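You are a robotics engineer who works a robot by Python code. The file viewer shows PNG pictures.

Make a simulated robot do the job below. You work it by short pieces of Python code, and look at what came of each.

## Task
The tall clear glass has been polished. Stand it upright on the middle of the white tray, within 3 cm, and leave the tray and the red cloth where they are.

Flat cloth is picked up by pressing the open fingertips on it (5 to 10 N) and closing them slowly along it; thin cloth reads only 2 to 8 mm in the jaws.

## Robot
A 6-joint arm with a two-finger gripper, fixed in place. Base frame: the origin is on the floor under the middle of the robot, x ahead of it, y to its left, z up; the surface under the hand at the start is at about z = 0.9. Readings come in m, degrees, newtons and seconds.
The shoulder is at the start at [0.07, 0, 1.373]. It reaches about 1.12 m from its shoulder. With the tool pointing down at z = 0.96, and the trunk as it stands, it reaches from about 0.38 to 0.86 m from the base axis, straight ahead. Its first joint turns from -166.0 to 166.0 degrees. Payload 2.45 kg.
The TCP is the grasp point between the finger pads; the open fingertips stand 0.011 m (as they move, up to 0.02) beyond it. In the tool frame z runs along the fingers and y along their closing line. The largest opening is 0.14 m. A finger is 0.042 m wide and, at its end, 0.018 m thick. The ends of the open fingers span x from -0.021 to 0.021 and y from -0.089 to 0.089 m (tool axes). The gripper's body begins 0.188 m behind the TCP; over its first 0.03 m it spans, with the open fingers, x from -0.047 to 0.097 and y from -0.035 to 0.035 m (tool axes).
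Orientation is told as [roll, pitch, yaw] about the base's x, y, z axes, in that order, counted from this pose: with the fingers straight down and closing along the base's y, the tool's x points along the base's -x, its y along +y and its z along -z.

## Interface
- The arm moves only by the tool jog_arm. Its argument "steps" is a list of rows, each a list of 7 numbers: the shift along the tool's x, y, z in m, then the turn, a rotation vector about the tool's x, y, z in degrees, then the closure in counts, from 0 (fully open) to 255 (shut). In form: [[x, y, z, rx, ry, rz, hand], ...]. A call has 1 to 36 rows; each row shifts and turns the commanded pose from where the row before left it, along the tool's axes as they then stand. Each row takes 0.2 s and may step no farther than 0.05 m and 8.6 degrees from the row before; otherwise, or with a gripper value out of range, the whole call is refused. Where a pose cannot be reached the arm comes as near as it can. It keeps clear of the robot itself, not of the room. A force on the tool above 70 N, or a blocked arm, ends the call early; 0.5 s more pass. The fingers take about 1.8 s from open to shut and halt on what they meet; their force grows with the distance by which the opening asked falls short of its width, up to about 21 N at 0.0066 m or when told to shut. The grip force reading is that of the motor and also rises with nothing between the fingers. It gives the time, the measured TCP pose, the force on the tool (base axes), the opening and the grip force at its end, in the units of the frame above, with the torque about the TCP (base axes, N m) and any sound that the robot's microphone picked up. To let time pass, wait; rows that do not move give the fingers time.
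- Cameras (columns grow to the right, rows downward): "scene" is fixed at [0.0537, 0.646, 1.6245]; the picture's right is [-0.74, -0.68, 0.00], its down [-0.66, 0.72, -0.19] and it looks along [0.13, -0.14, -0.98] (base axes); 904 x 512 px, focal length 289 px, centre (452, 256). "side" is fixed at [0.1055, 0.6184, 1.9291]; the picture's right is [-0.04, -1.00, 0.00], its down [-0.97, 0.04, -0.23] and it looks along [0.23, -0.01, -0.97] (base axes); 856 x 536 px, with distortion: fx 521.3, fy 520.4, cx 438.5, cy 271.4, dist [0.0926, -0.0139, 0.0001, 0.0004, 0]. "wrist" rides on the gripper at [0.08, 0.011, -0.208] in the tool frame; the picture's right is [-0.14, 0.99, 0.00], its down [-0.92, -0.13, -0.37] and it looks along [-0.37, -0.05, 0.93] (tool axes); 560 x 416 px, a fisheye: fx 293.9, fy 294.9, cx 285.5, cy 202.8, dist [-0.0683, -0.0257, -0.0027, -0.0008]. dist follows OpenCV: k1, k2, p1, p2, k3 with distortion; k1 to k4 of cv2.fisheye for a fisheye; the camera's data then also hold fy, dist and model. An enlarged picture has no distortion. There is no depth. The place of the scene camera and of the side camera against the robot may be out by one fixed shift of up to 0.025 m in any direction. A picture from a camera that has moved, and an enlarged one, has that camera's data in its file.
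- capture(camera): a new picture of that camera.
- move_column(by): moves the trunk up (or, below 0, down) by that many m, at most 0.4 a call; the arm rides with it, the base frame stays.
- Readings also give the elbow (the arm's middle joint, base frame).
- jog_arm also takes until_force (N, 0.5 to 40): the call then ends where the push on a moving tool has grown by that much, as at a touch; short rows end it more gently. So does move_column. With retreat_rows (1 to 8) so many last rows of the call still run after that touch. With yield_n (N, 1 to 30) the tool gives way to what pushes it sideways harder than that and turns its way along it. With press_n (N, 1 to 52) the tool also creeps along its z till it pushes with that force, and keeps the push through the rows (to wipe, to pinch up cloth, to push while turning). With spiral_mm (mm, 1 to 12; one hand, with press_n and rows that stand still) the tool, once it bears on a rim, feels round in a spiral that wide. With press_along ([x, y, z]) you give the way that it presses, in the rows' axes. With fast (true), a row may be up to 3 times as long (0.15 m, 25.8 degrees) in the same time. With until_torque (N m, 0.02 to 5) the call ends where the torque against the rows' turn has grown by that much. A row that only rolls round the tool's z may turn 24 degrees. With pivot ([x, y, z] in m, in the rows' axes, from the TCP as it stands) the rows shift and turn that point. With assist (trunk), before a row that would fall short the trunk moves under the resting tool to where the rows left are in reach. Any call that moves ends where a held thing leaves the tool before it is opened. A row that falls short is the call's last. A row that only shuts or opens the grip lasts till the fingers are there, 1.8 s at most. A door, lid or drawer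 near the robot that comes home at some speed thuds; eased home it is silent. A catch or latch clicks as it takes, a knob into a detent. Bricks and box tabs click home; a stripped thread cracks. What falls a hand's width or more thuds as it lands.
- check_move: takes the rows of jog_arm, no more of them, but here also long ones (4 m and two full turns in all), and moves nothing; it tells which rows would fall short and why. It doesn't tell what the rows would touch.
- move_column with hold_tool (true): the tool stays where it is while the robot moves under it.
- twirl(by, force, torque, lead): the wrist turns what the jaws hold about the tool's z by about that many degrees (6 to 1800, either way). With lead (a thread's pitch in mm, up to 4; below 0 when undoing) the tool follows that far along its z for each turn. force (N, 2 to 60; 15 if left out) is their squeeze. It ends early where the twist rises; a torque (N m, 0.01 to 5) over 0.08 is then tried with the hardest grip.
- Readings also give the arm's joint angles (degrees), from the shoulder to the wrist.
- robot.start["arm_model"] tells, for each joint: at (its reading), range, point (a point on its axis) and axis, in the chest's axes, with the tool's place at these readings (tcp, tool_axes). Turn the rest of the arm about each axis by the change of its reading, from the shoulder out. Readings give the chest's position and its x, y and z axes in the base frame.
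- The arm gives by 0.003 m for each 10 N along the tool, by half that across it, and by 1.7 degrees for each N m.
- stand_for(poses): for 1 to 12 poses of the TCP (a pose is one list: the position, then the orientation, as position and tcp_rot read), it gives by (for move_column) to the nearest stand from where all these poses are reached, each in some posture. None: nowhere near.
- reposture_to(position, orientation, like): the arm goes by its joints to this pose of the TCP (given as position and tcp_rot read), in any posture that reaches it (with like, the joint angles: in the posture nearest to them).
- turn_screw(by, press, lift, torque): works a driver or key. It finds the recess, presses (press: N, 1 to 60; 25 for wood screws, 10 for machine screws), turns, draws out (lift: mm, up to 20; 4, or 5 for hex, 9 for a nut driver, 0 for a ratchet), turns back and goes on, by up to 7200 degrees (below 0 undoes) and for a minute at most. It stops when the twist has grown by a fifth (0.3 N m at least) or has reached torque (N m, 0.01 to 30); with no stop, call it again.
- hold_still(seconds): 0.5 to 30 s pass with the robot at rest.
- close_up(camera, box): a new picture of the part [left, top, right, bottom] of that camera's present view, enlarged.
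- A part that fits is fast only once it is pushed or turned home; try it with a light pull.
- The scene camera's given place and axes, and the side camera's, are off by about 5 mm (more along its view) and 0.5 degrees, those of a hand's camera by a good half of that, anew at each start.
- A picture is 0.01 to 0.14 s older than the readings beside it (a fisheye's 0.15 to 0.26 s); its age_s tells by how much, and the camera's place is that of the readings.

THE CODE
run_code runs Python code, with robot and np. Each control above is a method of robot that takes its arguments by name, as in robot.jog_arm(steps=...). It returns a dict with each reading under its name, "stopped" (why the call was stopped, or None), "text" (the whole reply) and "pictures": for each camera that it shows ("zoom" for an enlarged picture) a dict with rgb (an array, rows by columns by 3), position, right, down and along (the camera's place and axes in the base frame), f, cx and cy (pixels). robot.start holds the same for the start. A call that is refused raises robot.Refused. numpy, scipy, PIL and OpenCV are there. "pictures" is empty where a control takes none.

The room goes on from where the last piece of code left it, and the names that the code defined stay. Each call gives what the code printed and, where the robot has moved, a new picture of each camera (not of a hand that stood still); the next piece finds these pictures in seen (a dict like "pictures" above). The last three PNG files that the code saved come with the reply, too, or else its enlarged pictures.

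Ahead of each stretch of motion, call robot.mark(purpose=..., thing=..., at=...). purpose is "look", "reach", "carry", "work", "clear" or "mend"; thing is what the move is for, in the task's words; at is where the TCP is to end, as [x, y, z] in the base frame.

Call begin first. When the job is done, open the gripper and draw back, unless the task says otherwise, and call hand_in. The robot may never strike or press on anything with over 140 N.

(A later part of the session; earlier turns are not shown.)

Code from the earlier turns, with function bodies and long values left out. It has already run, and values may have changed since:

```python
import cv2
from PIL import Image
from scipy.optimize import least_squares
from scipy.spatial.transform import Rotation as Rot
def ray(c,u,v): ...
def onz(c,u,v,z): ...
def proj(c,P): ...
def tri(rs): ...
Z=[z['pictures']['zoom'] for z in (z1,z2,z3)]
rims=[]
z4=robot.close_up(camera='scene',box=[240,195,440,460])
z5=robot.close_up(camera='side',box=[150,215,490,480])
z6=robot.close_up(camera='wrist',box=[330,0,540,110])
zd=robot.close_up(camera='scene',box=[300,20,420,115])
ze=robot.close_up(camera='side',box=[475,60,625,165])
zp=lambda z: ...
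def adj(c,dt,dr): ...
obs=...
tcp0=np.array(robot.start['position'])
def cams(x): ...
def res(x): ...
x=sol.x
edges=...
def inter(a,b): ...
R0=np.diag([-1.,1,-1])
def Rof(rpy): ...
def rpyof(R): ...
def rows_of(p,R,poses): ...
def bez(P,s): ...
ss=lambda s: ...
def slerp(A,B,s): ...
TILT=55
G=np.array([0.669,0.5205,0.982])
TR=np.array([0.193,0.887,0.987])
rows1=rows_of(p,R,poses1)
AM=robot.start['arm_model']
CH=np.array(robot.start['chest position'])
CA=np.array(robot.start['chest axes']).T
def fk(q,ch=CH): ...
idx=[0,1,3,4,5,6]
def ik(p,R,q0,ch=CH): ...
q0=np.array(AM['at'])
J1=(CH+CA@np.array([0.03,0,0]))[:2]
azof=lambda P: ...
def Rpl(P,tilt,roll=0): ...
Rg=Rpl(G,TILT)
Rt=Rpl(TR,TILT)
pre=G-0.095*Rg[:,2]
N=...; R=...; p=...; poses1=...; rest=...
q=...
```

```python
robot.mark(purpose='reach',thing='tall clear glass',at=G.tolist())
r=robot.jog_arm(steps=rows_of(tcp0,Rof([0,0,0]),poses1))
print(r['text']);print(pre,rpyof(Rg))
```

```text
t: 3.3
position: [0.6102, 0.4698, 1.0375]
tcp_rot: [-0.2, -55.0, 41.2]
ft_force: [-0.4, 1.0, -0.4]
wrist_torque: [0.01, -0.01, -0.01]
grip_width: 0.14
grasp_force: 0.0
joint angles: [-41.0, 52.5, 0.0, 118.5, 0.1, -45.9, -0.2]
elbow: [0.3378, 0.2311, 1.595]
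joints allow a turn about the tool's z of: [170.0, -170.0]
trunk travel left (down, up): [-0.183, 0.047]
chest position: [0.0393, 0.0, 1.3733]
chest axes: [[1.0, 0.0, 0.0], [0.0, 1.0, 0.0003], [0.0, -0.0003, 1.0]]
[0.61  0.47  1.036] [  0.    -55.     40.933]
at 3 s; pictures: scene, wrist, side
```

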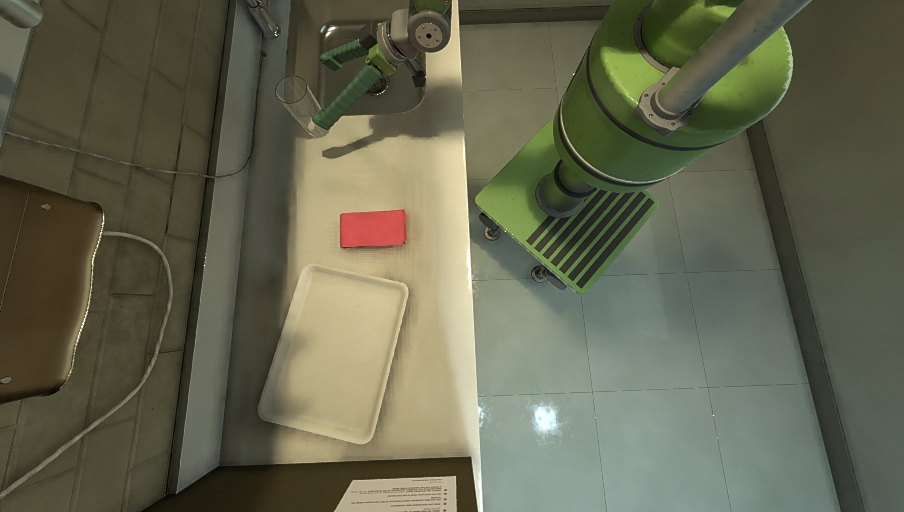

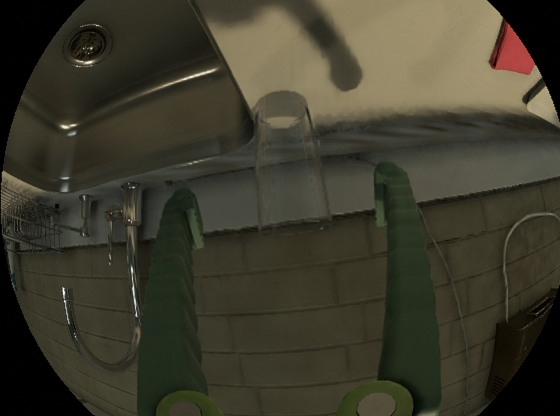

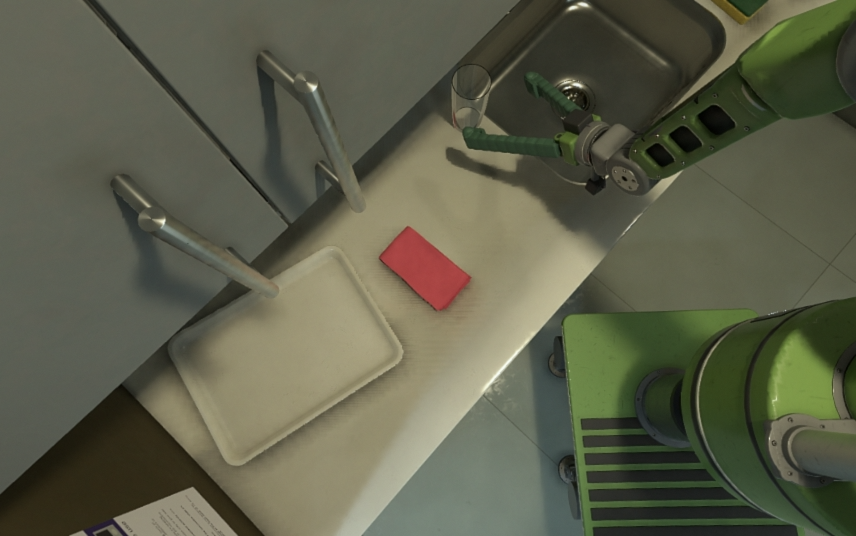

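```python
np.set_printoptions(precision=4,suppress=True,linewidth=160)
zw=robot.close_up(camera='wrist',box=[205,75,375,245]);c=zp(zw)
def circ(c0,r,z,n=36): 
    a=np.linspace(0,2*np.pi,n,endpoint=False);return np.c_[c0[0]+r*np.cos(a),c0[1]+r*np.sin(a),np.full(n,z)]
im=cv2.resize(c['rgb'],None,fx=2,fy=2,interpolation=cv2.INTER_CUBIC)
for u,v in proj(c,np.r_[circ(G,0.037,1.047),circ(G,0.0305,0.9)]): cv2.circle(im,(int(2*u),int(2*v)),2,(255,0,0),-1)
Image.fromarray(im).save('ov.png')
```

```text
at 3 s; pictures: ov.png
```

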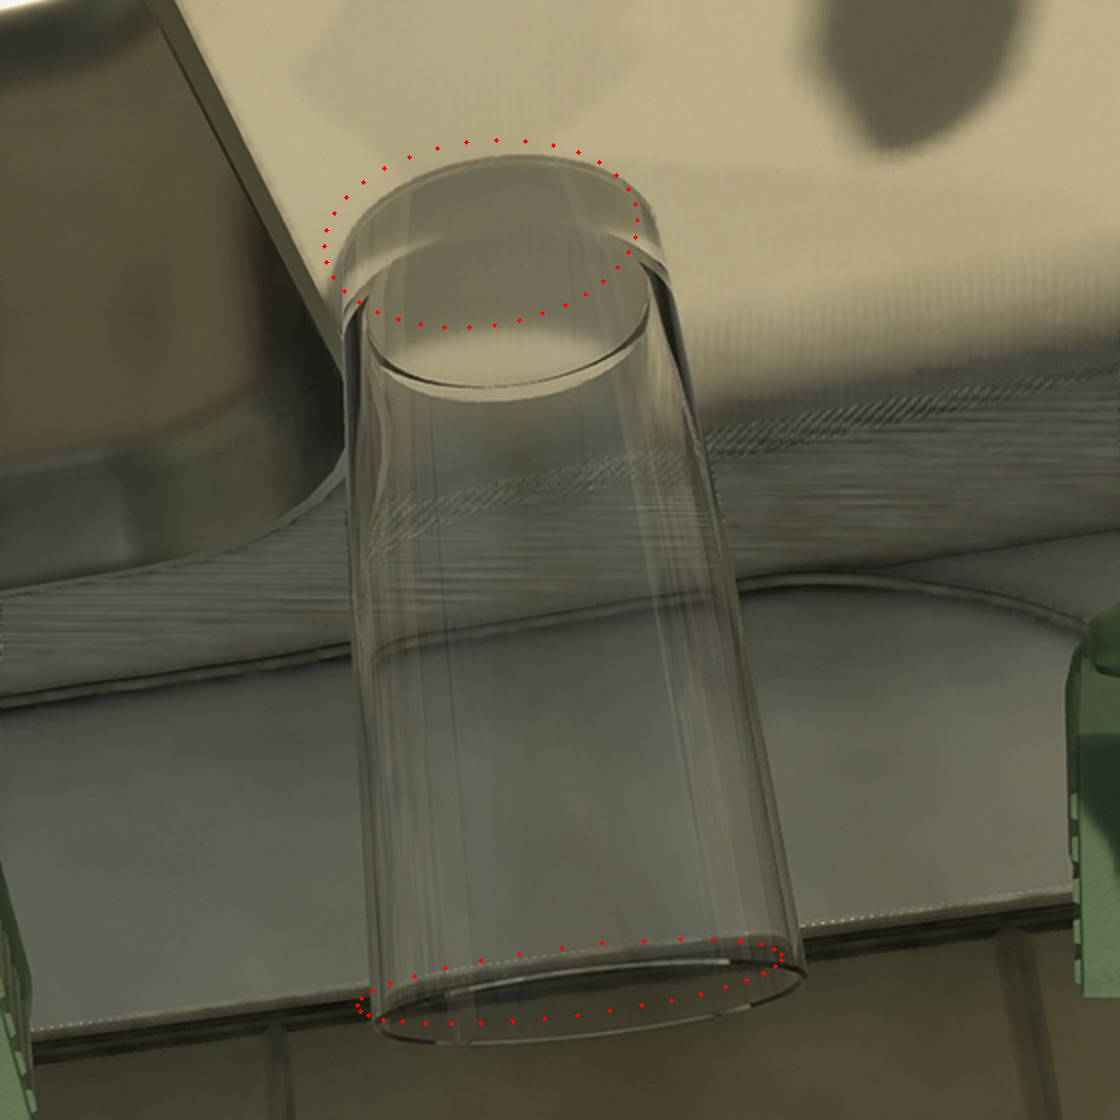

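```python
zl=robot.close_up(camera='wrist',box=[155,180,235,260])
zr=robot.close_up(camera='wrist',box=[350,155,430,235])
zdr=robot.close_up(camera='wrist',box=[50,10,130,80])
```

```text
at 3 s; pictures: 025_zoom.png, 026_zoom.png, 027_zoom.png
```

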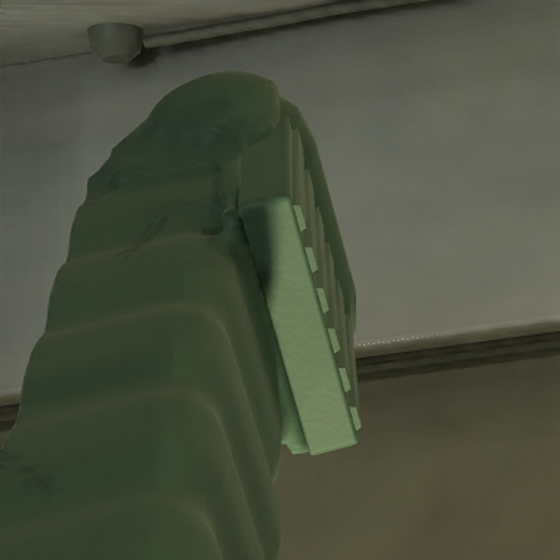

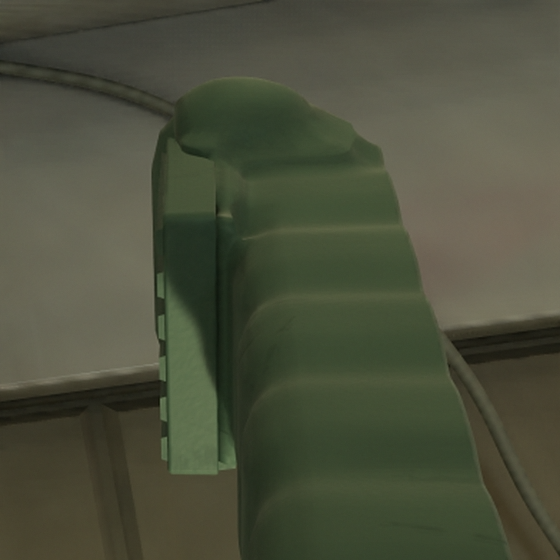

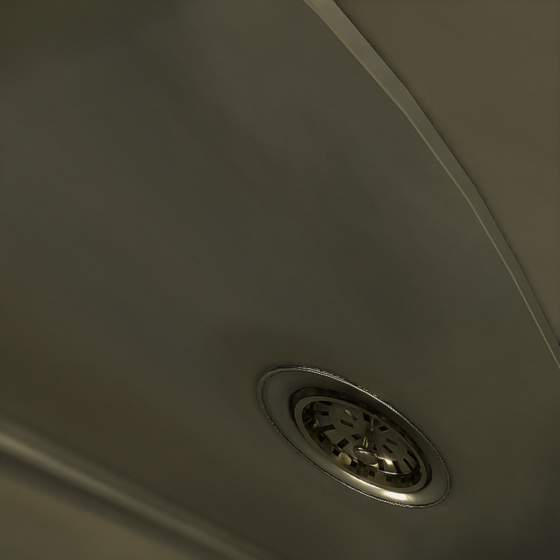

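```python
p1=np.array(r['position']);R1=Rof(r['tcp_rot']);Rs=Rof(robot.start['tcp_rot'])
obs2=[list(o) for o in obs];obs2[5].append((3,zdr,366,456,2));obs2[6].append((3,zdr,354,437,4))
def cams2(x):
    s=x[:3]
    return [(s+x[3:6],x[6:9]),(s+x[9:12],x[12:15]),(Rs@x[15:18],Rs@x[18:21]),(R1@x[15:18],R1@x[18:21])]
rim3=np.array([(374,1023),(806,972),(470,1044),(620,1033),(720,1014),(600,970),(720,962),(480,987)])/2-0.25
foot3=np.array([(520,155),(440,167),(380,197),(600,166),(640,190),(350,228)])/2-0.25
foot0=[(520,422),(560,410),(578,380),(492,414)];foot1=[(410,448),(370,438),(455,436),(480,411),(345,415)];foot2=[(195,94),(160,104),(132,130),(230,101)]
def cdist(c,pts,cen,rad,z):
    U=proj(c,circ(cen,rad,z,120));out=[]
    for q_ in np.array(pts,float):
        i=np.argmin(np.linalg.norm(U-q_,axis=1));t=U[(i+1)%120]-U[i-1];t/=np.linalg.norm(t);d=q_-U[i];out.append(t[0]*d[1]-t[1]*d[0])
    return np.array(out)
def res2(x):
    C=cams2(x);r_=[*(x[:3]/0.012),*(x[3:6]/0.004),*(x[6:9]/0.006),*(x[9:12]/0.004),*(x[12:15]/0.006),*(x[15:18]/0.002),*(x[18:21]/0.0035)]
    g=x[21:25];f=x[25:28];zf_,rf=x[28:30];pads=x[30:36].reshape(2,3);P=x[36:].reshape(-1,3)
    for p,ob in zip(P,obs2):
        for i,z,u,v,s in ob: r_+=list((proj(adj(zp(z),*C[i]),p)[0]-[u,v])/s)
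    for i in range(3):
        r_+=list(cdist(adj(Z[i],*C[i]),rims[i][::len(rims[i])//40],g,g[3],g[2])/5)
        r_+=list(cdist(adj(Z[i],*C[i]),[foot0,foot1,foot2][i],g,rf,zf_)/3)
    c3=adj(zp(zw),*C[3]);r_+=list(cdist(c3,rim3,g,g[3],g[2])/2)+list(cdist(c3,foot3,g,rf,zf_)/2)
    for sg,i,z,u,v in[(1,0,zd,312,437),(-1,0,zd,630,170),(1,1,ze,147,432),(-1,1,ze,645,418)]:
        r_+=list((proj(adj(zp(z),*C[i]),tcp0+f*[1,sg,1])[0]-[u,v])/6)
    r_+=list((f-[-0.012,0.08,-0.002])/0.004)
    for pd,(L,Rr) in zip(pads,[((357,444),(169,473)),((289,198),(165,213))]):
        r_+=list((proj(adj(zp(zl),*C[3]),p1+R1@(pd*[1,-1,1]))[0]-L)/3)+list((proj(adj(zp(zr),*C[3]),p1+R1@pd)[0]-Rr)/3)+[(pd[1]-0.0705)/0.001]
    return np.array(r_)
x2=np.r_[x[:28],0.9,0.0305,0.014,0.07,-0.014,-0.014,0.07,-0.014,x[28:]]
sol2=least_squares(res2,x2,x_scale=0.01,max_nfev=40);x2=sol2.x;C2=cams2(x2);sd=np.sqrt(np.diag(np.linalg.inv(sol2.jac.T@sol2.jac)))
print(sol2.cost,sol2.fun[:21]);print('rim',x2[21:25],sd[21:25],'foot',x2[28:30],sd[28:30]);print('pads',x2[30:36]);print(x2[36:].reshape(-1,3))
T=[adj(zp(z),*C2[i]) for i,z in enumerate((z4,z5,z6))]
for z in(0.915,0.92,0.925):
  for c,E in zip(T,edges):
    L=[None if e is None else [onz(c,*p,z)[:2] for p in e] for e in E]
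    K=[inter(L[i],L[(i+1)%4]) if L[i] is not None and L[(i+1)%4] is not None else np.full(2,np.nan) for i in range(4)]
    print(z,*K,'mid',np.mean(K,0))
```

```text
21.596542859093386 [-0.7027 -0.7479  0.5816 -0.2042 -0.1536  1.0431  1.5921  0.4236  0.8294 -0.0301 -0.0957 -0.8495 -0.2861  0.6837 -0.5068  0.9453  1.1749  1.5699  0.6741
  1.0072  0.2806]
rim [0.6634 0.5219 1.0471 0.0365] [0.0009 0.0007 0.0012 0.0003] foot [0.9013 0.0297] [0.0018 0.0006]
pads [-0.0272  0.0701 -0.0066  0.008   0.0705 -0.0055]
[[0.3224 0.5357 0.9029]
 [0.2516 0.6021 0.911 ]
 [0.2554 0.5868 0.8995]
 [0.3653 0.7173 0.9054]
 [0.43   0.6561 0.9092]
 [0.798  0.2406 0.7452]
 [0.8108 0.233  0.7178]]
0.915 [0.1654 0.662 ] [-0.0248  0.9852] [0.2135 1.1272] [0.4027 0.8015] mid [0.1892 0.894 ]
0.915 [0.1643 0.6616] [-0.0245  0.985 ] [0.2153 1.1238] [0.4022 0.8009] mid [0.1893 0.8928]
0.915 [0.1638 0.6616] [nan nan] [nan nan] [0.401  0.7992] mid [nan nan]
0.92 [0.1645 0.6619] [-0.0243  0.9828] [0.2124 1.1238] [0.4002 0.8004] mid [0.1882 0.8922]
0.92 [0.1639 0.6613] [-0.0239  0.9832] [0.2147 1.1212] [0.4007 0.7999] mid [0.1888 0.8914]
0.92 [0.1669 0.6589] [nan nan] [nan nan] [0.4013 0.7949] mid [nan nan]
0.925 [0.1637 0.6617] [-0.0238  0.9803] [0.2112 1.1204] [0.3977 0.7992] mid [0.1872 0.8904]
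0.925 [0.1636 0.6611] [-0.0234  0.9813] [0.2141 1.1187] [0.3992 0.799 ] mid [0.1884 0.89  ]
0.925 [0.17   0.6561] [nan nan] [nan nan] [0.4016 0.7905] mid [nan nan]
at 3 s; pictures: none, as the robot has not moved
```

```python
G=np.array([0.664,0.522,0.982]);Rg=Rpl(G,TILT)
N=8
poses2=[(p1+(G-p1)*ss(k/N),slerp(R1,Rg,ss(k/N)),60*ss(k/N)) for k in range(1,N+1)]+[(G,Rg,146),(G,Rg,146),(G,Rg,146)]
robot.mark(purpose='reach',thing='tall clear glass',at=G.tolist())
r2=robot.jog_arm(steps=rows_of(p1,R1,poses2));print(r2['text'])
```

```text
t: 6.8
position: [0.6643, 0.5212, 0.982]
tcp_rot: [-0.2, -54.8, 41.1]
ft_force: [0.4, -0.6, 1.5]
mean force: [0.31, -0.34, 0.32]
wrist_torque: [0.01, -0.01, -0.02]
grip_width: 0.0724
grasp_force: 20.5
joint angles: [-41.5, 63.1, 0.0, 101.6, 0.8, -39.6, -0.4]
elbow: [0.3629, 0.2605, 1.5241]
joints allow a turn about the tool's z of: [170.0, -170.0]
trunk travel left (down, up): [-0.183, 0.047]
chest position: [0.0393, 0.0003, 1.3733]
chest axes: [[1.0, 0.0, 0.0], [0.0, 1.0, 0.0001], [0.0, -0.0001, 1.0]]
at 7 s; pictures: scene, wrist, side
```

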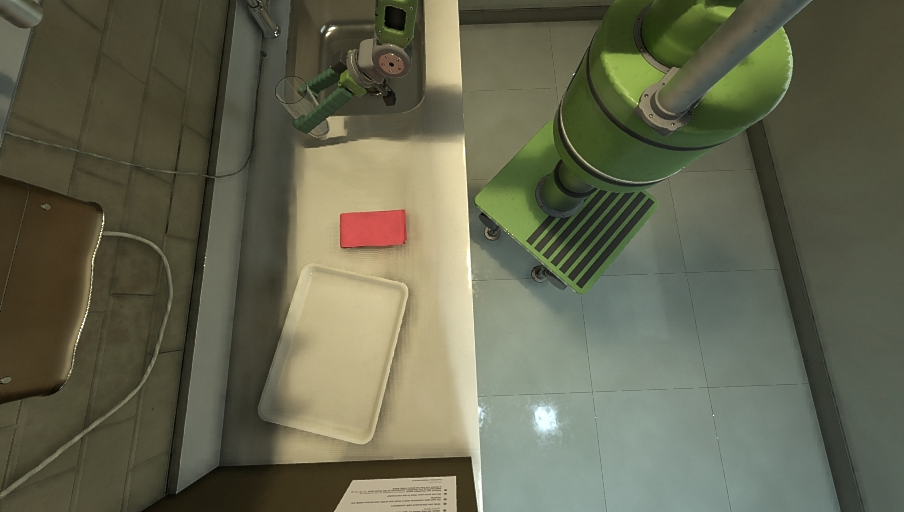

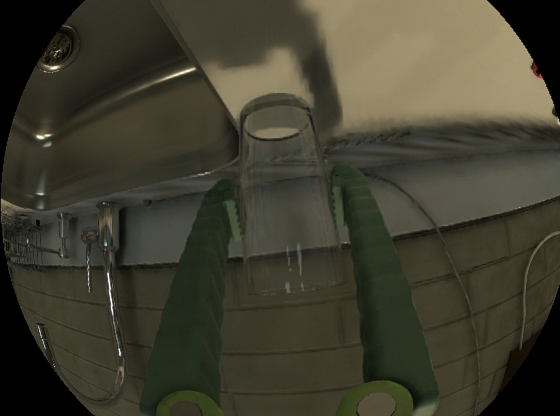

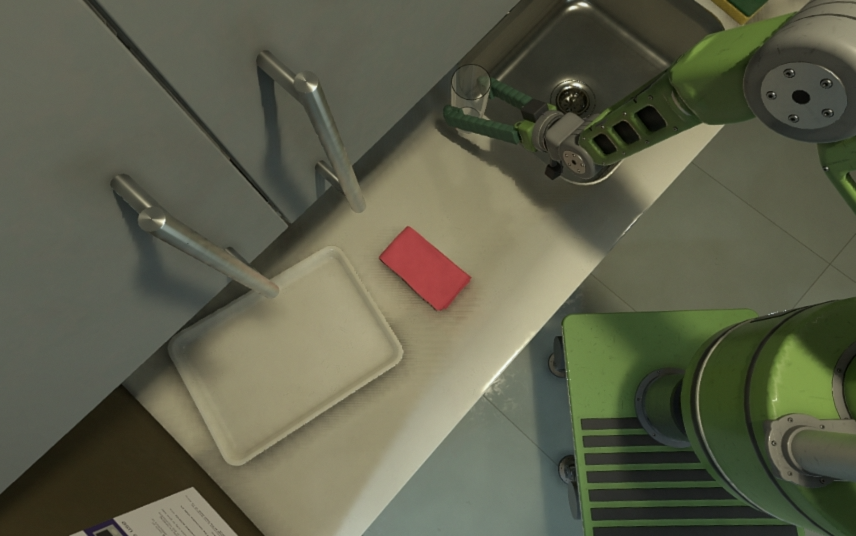

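```python
g1=robot.close_up(camera='wrist',box=[180,85,400,305])
g2=robot.close_up(camera='side',box=[420,50,520,150])
g3=robot.close_up(camera='scene',box=[255,55,355,155])
```

```text
at 7 s; pictures: 030_zoom.png, 031_zoom.png, 032_zoom.png
```

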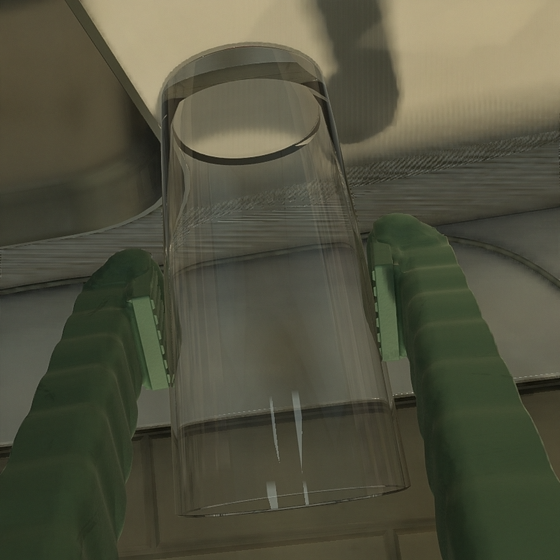

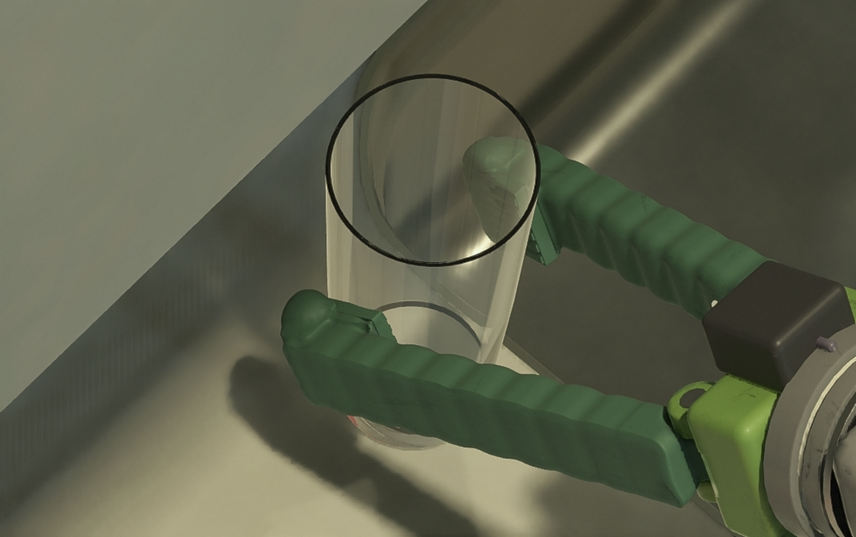

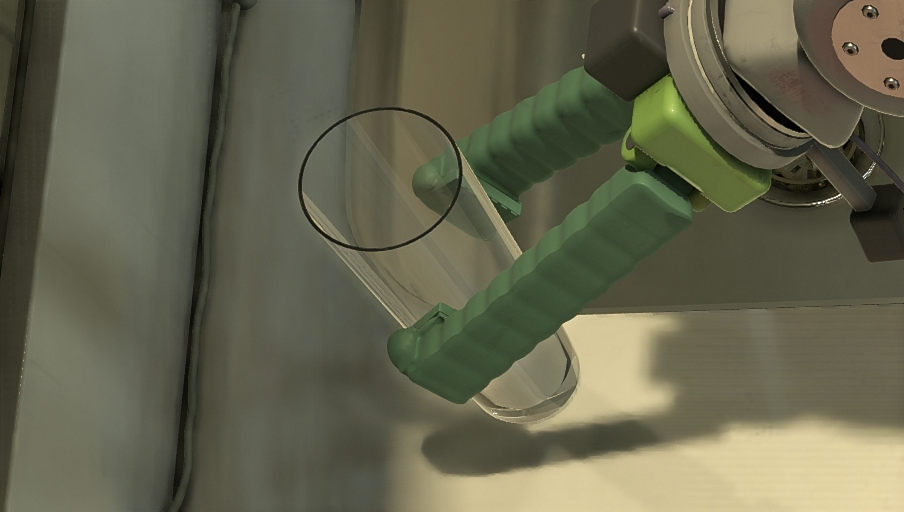

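```python
p2=np.array(r2['position']);R2=Rof(r2['tcp_rot'])
TR=np.array([0.1895,0.892,0.986]);A=TR+[0,0,0.018]
Rz=lambda a:Rot.from_euler('z',a,degrees=True).as_matrix()
N=28;poses3=[]
for k in range(1,N+1):
    u=k/N;s=0.5*u+0.5*ss(u)
    P_=bez([p2,p2+[0,0,.04],p2+[0,0,.11]+0.2*(A-p2),A+[0,0,.09]-0.2*(A-p2),A+[0,0,.03],A],s)
    poses3.append((P_,Rz(azof(P_)-azof(p2))@R2,146))
rows3=rows_of(p2,R2,poses3)
print(np.array([q_[0] for q_ in poses3]));mx=max(np.linalg.norm(w[:3]) for w in rows3);print(mx)
ck=robot.check_move(steps=rows3)['text'];print(ck)
if mx<0.05 and ck.startswith('every'):
    robot.mark(purpose='carry',thing='tall clear glass',at=TR.tolist())
    r3=robot.jog_arm(steps=rows3);print(r3['text'])
```

```text
[[0.6639 0.5215 0.9861]
 [0.6625 0.5226 0.9911]
 [0.6594 0.525  0.9972]
 [0.6543 0.529  1.0041]
 [0.6464 0.5352 1.0118]
 [0.6354 0.5438 1.02  ]
 [0.6209 0.5551 1.0284]
 [0.6026 0.5694 1.0366]
 [0.5805 0.5866 1.0444]
 [0.5549 0.6067 1.0514]
 [0.526  0.6292 1.0573]
 [0.4945 0.6538 1.0619]
 [0.4612 0.6798 1.065 ]
 [0.4269 0.7066 1.0664]
 [0.3926 0.7334 1.0662]
 [0.3593 0.7594 1.0645]
 [0.3278 0.784  1.0613]
 [0.2989 0.8065 1.0569]
 [0.2733 0.8266 1.0516]
 [0.2512 0.8438 1.0456]
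 [0.2329 0.8581 1.0392]
 [0.2184 0.8694 1.0328]
 [0.2074 0.878  1.0265]
 [0.1995 0.8842 1.0207]
 [0.1944 0.8882 1.0154]
 [0.1913 0.8906 1.0109]
 [0.1899 0.8917 1.0071]
 [0.1895 0.892  1.004 ]]
0.04352263863174206
every row is in reach
t: 12.7
position: [0.188, 0.8919, 1.0058]
tcp_rot: [0.0, -54.9, 82.3]
ft_force: [-0.3, -0.1, -2.7]
wrist_torque: [-0.03, -0.02, 0.0]
grip_width: 0.0724
grasp_force: 20.6
joint angles: [-82.5, 67.6, 0.0, 80.5, 0.3, -23.0, -0.2]
elbow: [0.1216, 0.3966, 1.4977]
joints allow a turn about the tool's z of: [170.0, -170.0]
trunk travel left (down, up): [-0.183, 0.047]
chest position: [0.0394, 0.0005, 1.3733]
chest axes: [[1.0, 0.0, -0.0001], [0.0, 1.0, -0.0001], [0.0001, 0.0001, 1.0]]
at 13 s; pictures: scene, wrist, side
```

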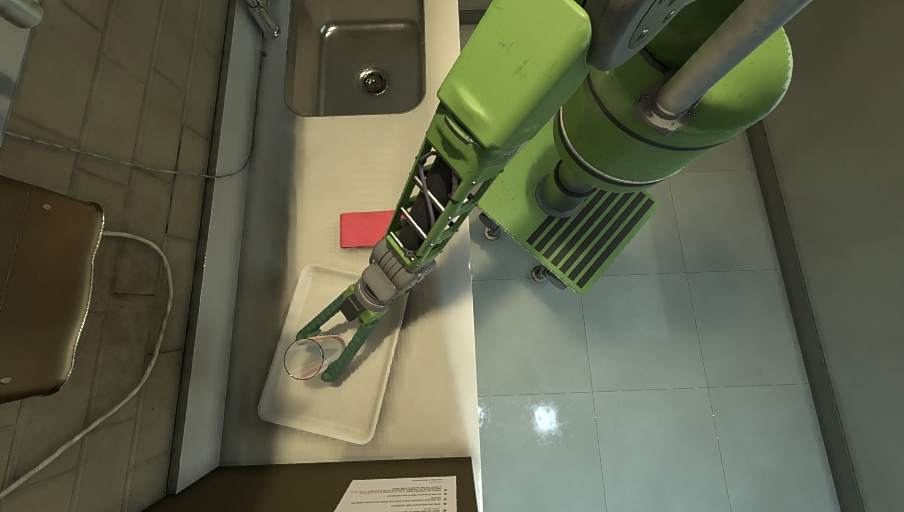

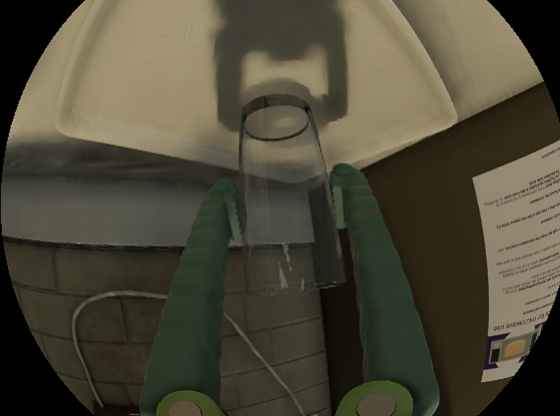

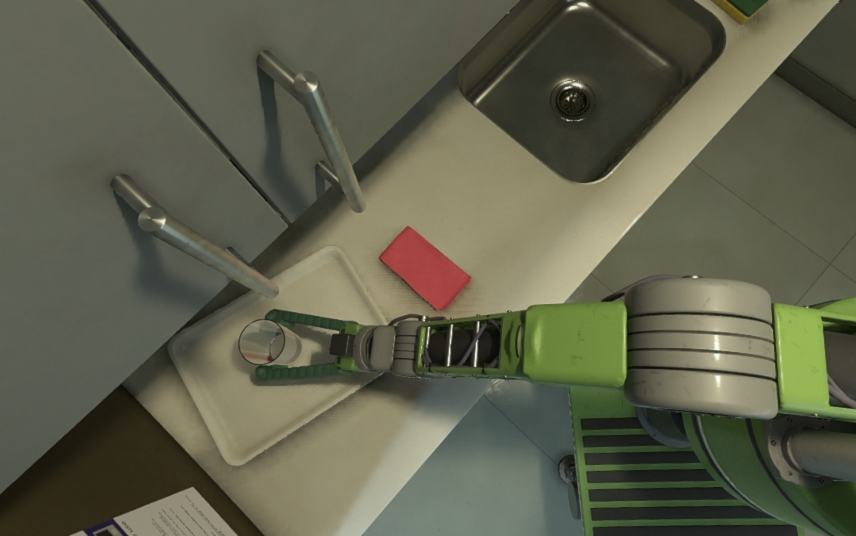

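```python
p3=np.array(r3['position']);R3=Rof(r3['tcp_rot'])
h1=robot.close_up(camera='wrist',box=[180,85,400,305])
Image.fromarray(np.hstack([zp(g1)['rgb'],zp(h1)['rgb']])).save('cmp.png')
for i,(cam,box) in enumerate([('scene',[250,255,420,455]),('side',[160,235,420,475])]):
    c=adj(zp(robot.close_up(camera=cam,box=box)),*C2[i]);im=c['rgb'].copy()
    dz=p3[2]-p2[2]
    for u,v in proj(c,np.r_[circ(TR,0.0365,1.047+dz),circ(TR,0.03,0.901+dz)]): cv2.circle(im,(int(round(u)),int(round(v))),1,(0,0,255),-1)
    Image.fromarray(im).save(f'ov_{cam}.png')
```

```text
at 13 s; pictures: cmp.png, ov_scene.png, ov_side.png
```

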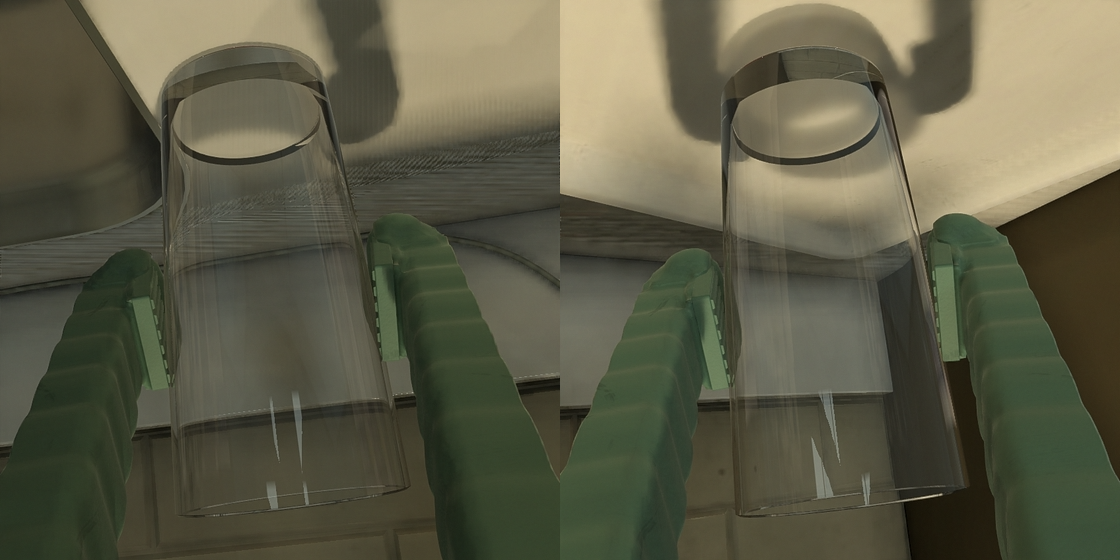

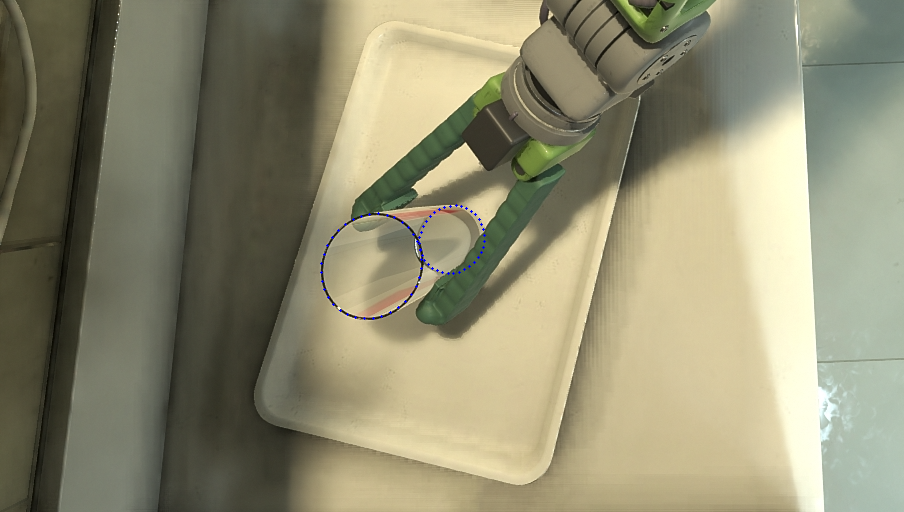

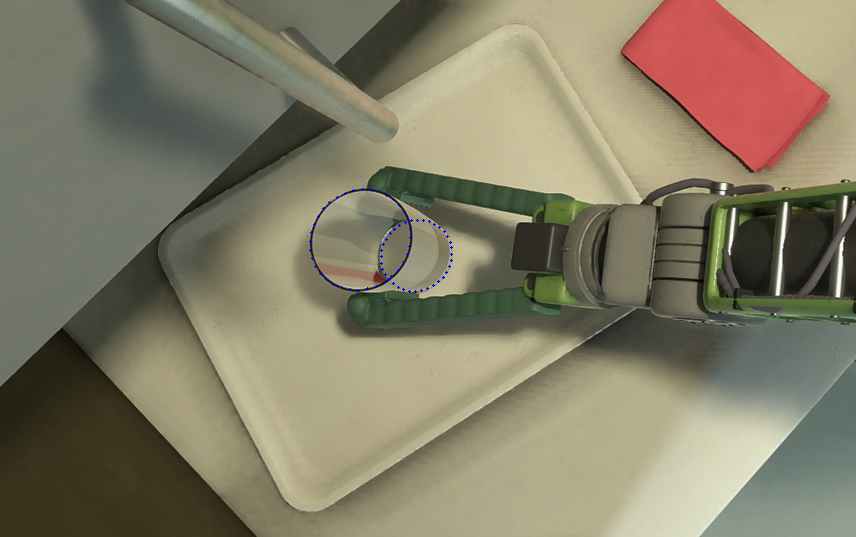

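```python
dzs=np.cumsum([0.003,0.004,0.004,0.003,0.002]+[0.0012]*9)
robot.mark(purpose='carry',thing='tall clear glass',at=TR.tolist())
r4=robot.jog_arm(steps=rows_of(p3,R3,[(p3-[0,0,d],R3,146) for d in dzs]),until_force=2.5);print(r4['text'])
```

```text
t: 15.4
position: [0.1889, 0.891, 0.9854]
tcp_rot: [0.0, -54.9, 82.3]
ft_force: [0.4, 0.9, -3.2]
wrist_torque: [-0.01, 0.03, -0.02]
grip_width: 0.0724
grasp_force: 20.3
joint angles: [-82.5, 70.0, 0.0, 78.9, 0.2, -23.8, -0.1]
elbow: [0.1218, 0.3981, 1.4765]
joints allow a turn about the tool's z of: [170.0, -170.0]
trunk travel left (down, up): [-0.183, 0.047]
chest position: [0.0394, 0.0006, 1.3732]
chest axes: [[1.0, 0.0, -0.0001], [0.0, 1.0, -0.0001], [0.0001, 0.0001, 1.0]]
stopped in row 11: the force on the tool changed by as much as was asked; the commanded pose now lies on the row's line, as far along as the tool got
at 15 s; pictures: scene, wrist, side
```

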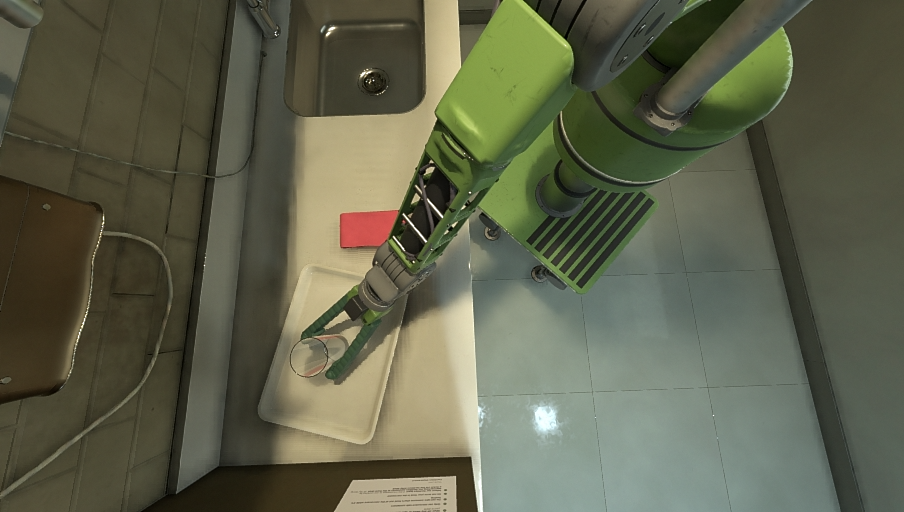

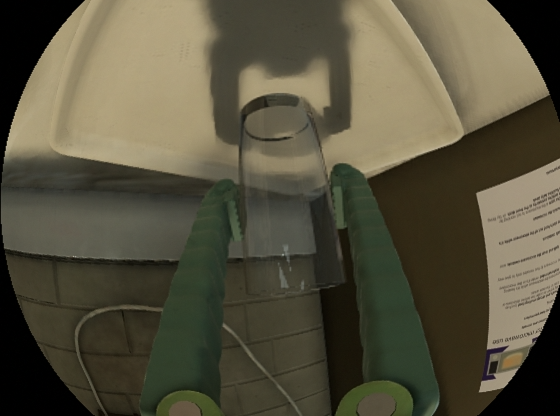

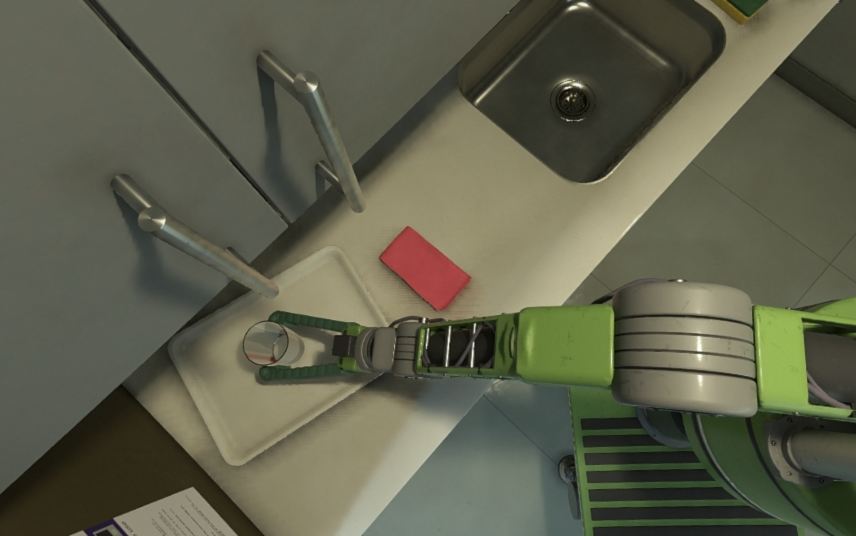

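```python
r5=robot.hold_still(seconds=0.5);print(r5['text'])
h2=robot.close_up(camera='wrist',box=[225,70,325,170])
```

```text
t: 16.0
position: [0.189, 0.8912, 0.9855]
tcp_rot: [0.0, -54.9, 82.3]
ft_force: [0.7, 0.5, -2.0]
mean force: [0.05, -0.37, -2.44]
wrist_torque: [0.01, 0.02, -0.02]
grip_width: 0.0724
grasp_force: 20.8
joint angles: [-82.5, 70.1, 0.0, 78.9, 0.2, -23.8, -0.2]
elbow: [0.1218, 0.3981, 1.4765]
trunk travel left (down, up): [-0.183, 0.047]
chest position: [0.0393, 0.0006, 1.3733]
chest axes: [[1.0, 0.0, 0.0], [0.0, 1.0, -0.0002], [0.0, 0.0002, 1.0]]
at 16 s; pictures: scene, wrist, side, 042_zoom.png
```

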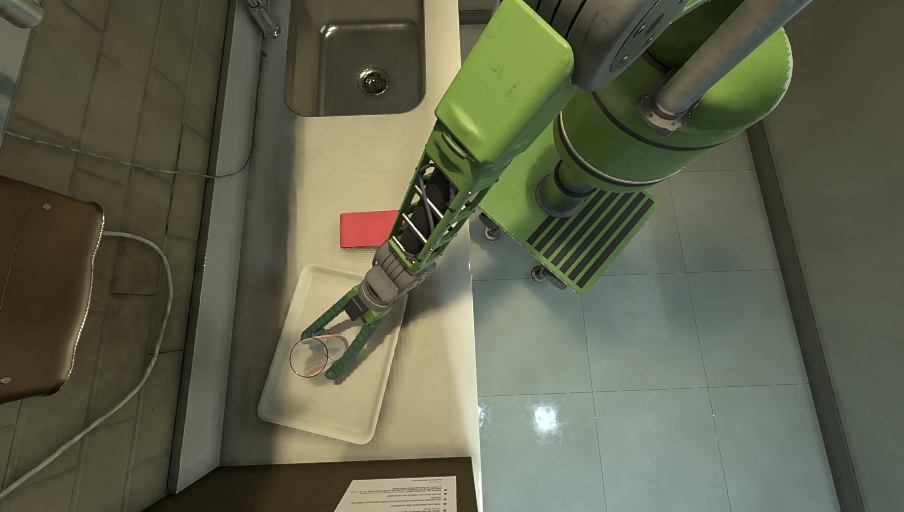

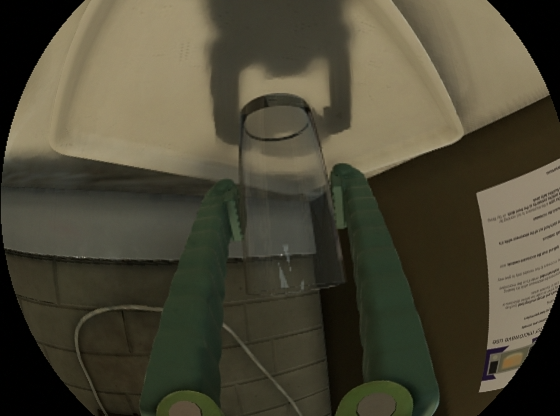

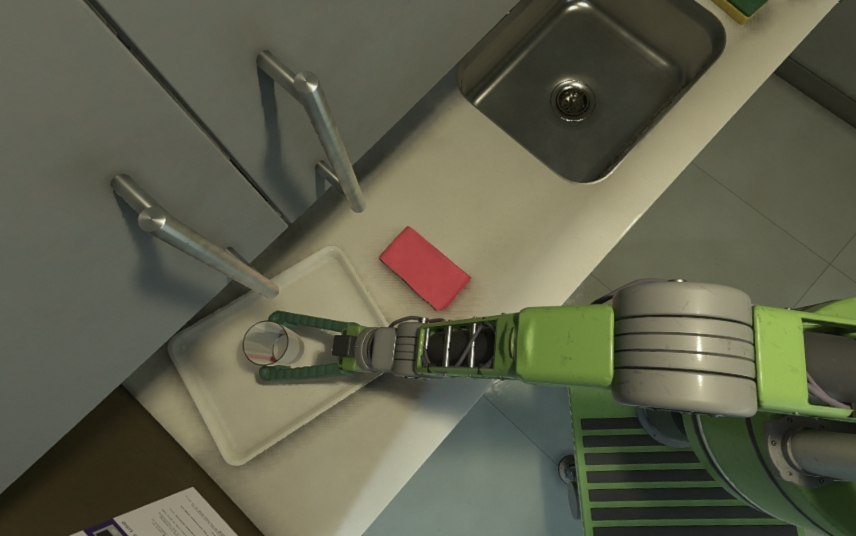

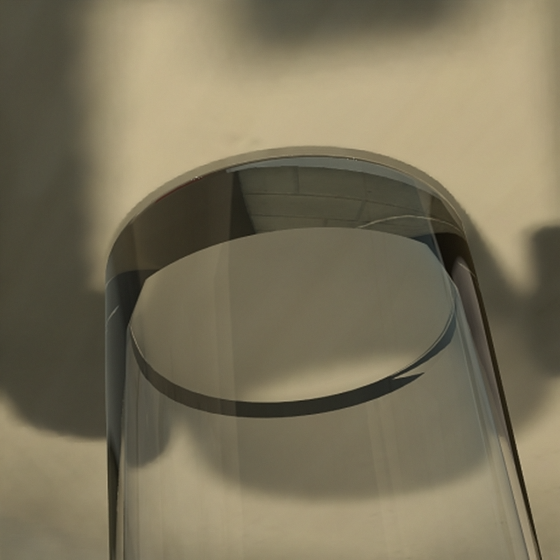

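```python
p5=np.array(r5['position']);R5=Rof(r5['tcp_rot']);E=p5-[0,0,0.0013]
robot.mark(purpose='carry',thing='tall clear glass',at=E.tolist())
r6=robot.jog_arm(steps=rows_of(p5,R5,[(p5-[0,0,0.0007],R5,146),(E,R5,146),(E,R5,146),(E,R5,146)]));print(r6['text'])
def release(rr):
    p6=np.array(rr['position']);R6=Rof(rr['tcp_rot']);back=p6-0.17*R6[:,2]+[0,0,0.03]
    N=10
    po=[(p6,R6,75)]+[(bez([p6,p6-0.09*R6[:,2],back],ss(k/N)),R6,max(0,75-25*k)) for k in range(1,N+1)]
    robot.mark(purpose='clear',thing='tall clear glass',at=back.tolist())
    return robot.jog_arm(steps=rows_of(p6,R6,po))
if r6['mean force'][2]>-1.0:
    r7=release(r6);print(r7['text'])
```

```text
t: 16.8
position: [0.1893, 0.8908, 0.9854]
tcp_rot: [0.0, -55.0, 82.3]
ft_force: [2.1, 0.4, 1.2]
mean force: [0.98, 0.59, 0.32]
wrist_torque: [0.03, -0.01, -0.01]
grip_width: 0.0724
grasp_force: 21.6
joint angles: [-82.5, 70.1, 0.0, 79.0, 0.3, -24.2, -0.2]
elbow: [0.1218, 0.3981, 1.4765]
joints allow a turn about the tool's z of: [170.0, -170.0]
trunk travel left (down, up): [-0.183, 0.047]
chest position: [0.0394, 0.0003, 1.3733]
chest axes: [[1.0, 0.0, 0.0], [0.0, 1.0, 0.0001], [0.0, -0.0001, 1.0]]
t: 20.4
position: [0.1684, 0.7511, 1.1114]
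tcp_rot: [0.2, -54.9, 82.2]
ft_force: [0.2, -0.4, -0.3]
wrist_torque: [0.06, 0.01, 0.03]
grip_width: 0.1398
grasp_force: 0.1
joint angles: [-82.5, 45.0, 0.0, 114.1, 0.1, -34.0, 0.1]
elbow: [0.1124, 0.319, 1.6405]
joints allow a turn about the tool's z of: [170.0, -170.0]
trunk travel left (down, up): [-0.183, 0.047]
chest position: [0.0393, 0.0003, 1.3733]
chest axes: [[1.0, 0.0, 0.0], [0.0, 1.0, 0.0001], [0.0, -0.0001, 1.0]]
at 20 s; pictures: scene, wrist, side
```

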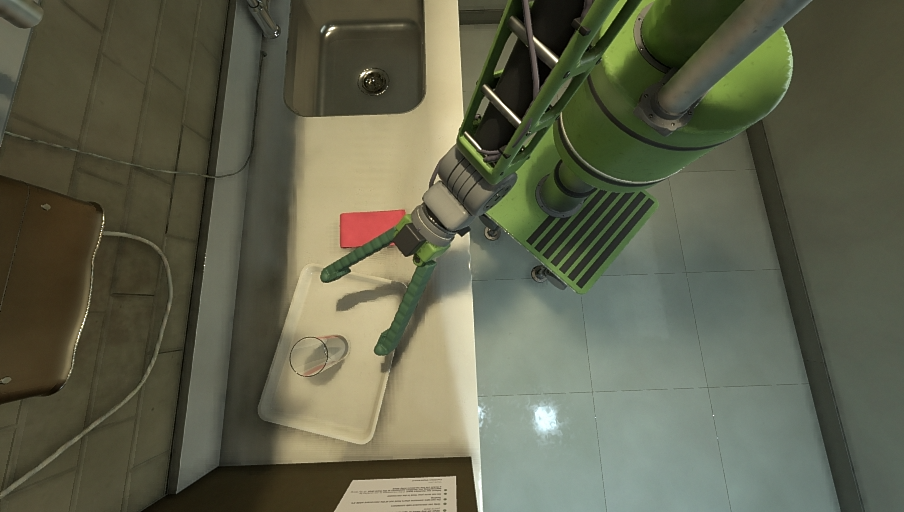

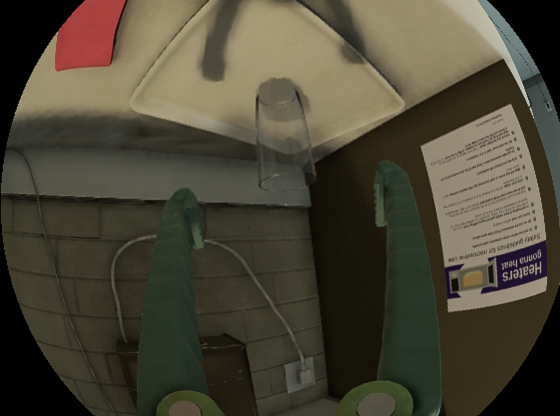

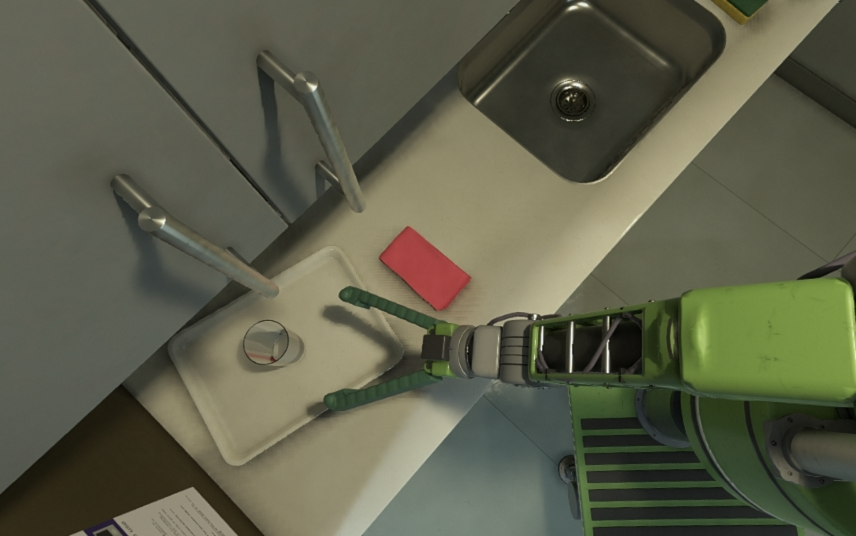

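```python
for i,(cam,box,z0) in enumerate([('scene',[240,195,440,460],z4),('side',[150,215,490,480],z5)]):
    c=adj(zp(robot.close_up(camera=cam,box=box)),*C2[i]);im=c['rgb'].copy()
    g=im.mean(2);U=proj(c,circ(TR,0.0365,1.0505,90));m=np.zeros(g.shape,np.uint8);cv2.polylines(m,[U.astype(np.int32)],True,255,14)
    pts=np.argwhere((m>0)&(g<0.6*cv2.medianBlur(g.astype(np.uint8),11)))[:,::-1]
    Q=np.array([onz(c,u,v,1.0505) for u,v in pts])[:,:2]
    f=least_squares(lambda x:np.linalg.norm(Q-x[:2],axis=1)-x[2],[*TR[:2],0.036],loss='soft_l1',f_scale=0.001).x
    print(cam,f,'off middle',np.linalg.norm(f[:2]-TR[:2]))
    im[cv2.Canny(zp(z0)['rgb'],40,90)>0]=(0,0,255)
    Image.fromarray(im).save(f'fin_{cam}.png')
```

```text
scene [0.1904 0.8916 0.0364] off middle 0.001017970001258258
side [0.1906 0.8913 0.0364] off middle 0.0012973804016832525
at 20 s; pictures: fin_scene.png, fin_side.png
```

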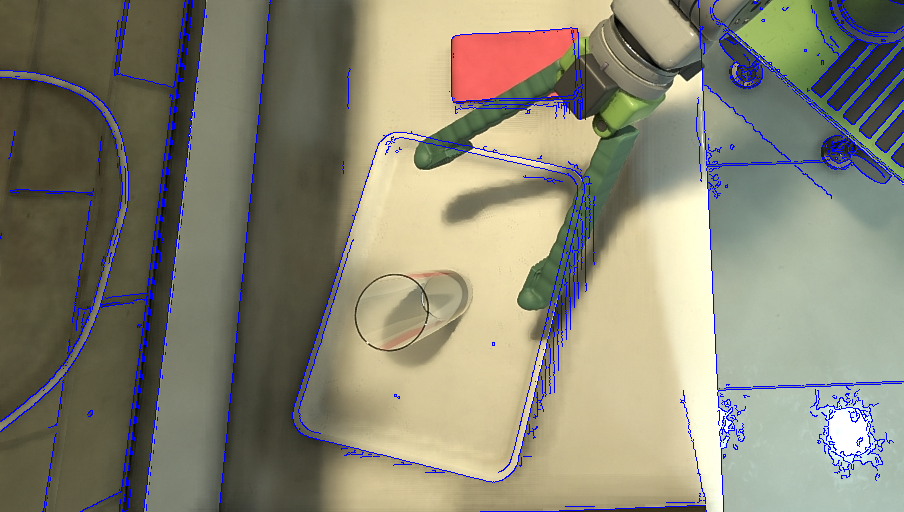

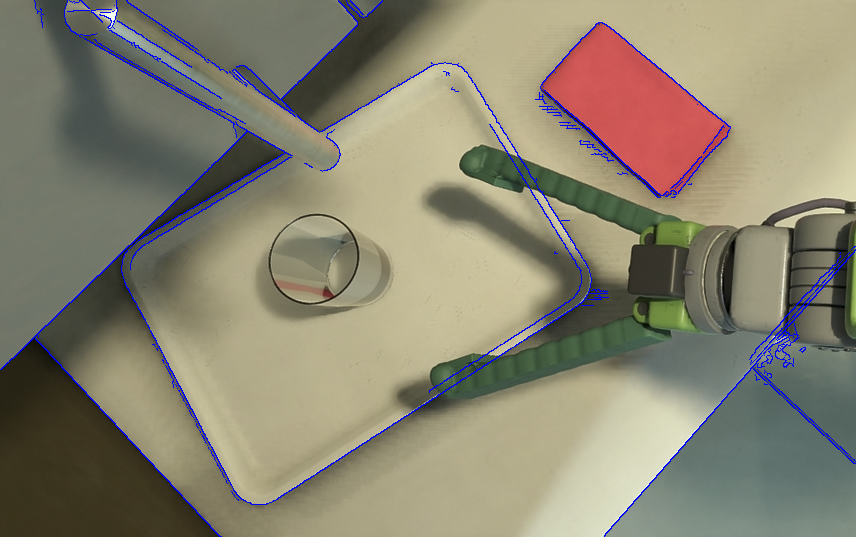

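Request:
hand_in()

```text
Handed in.
```

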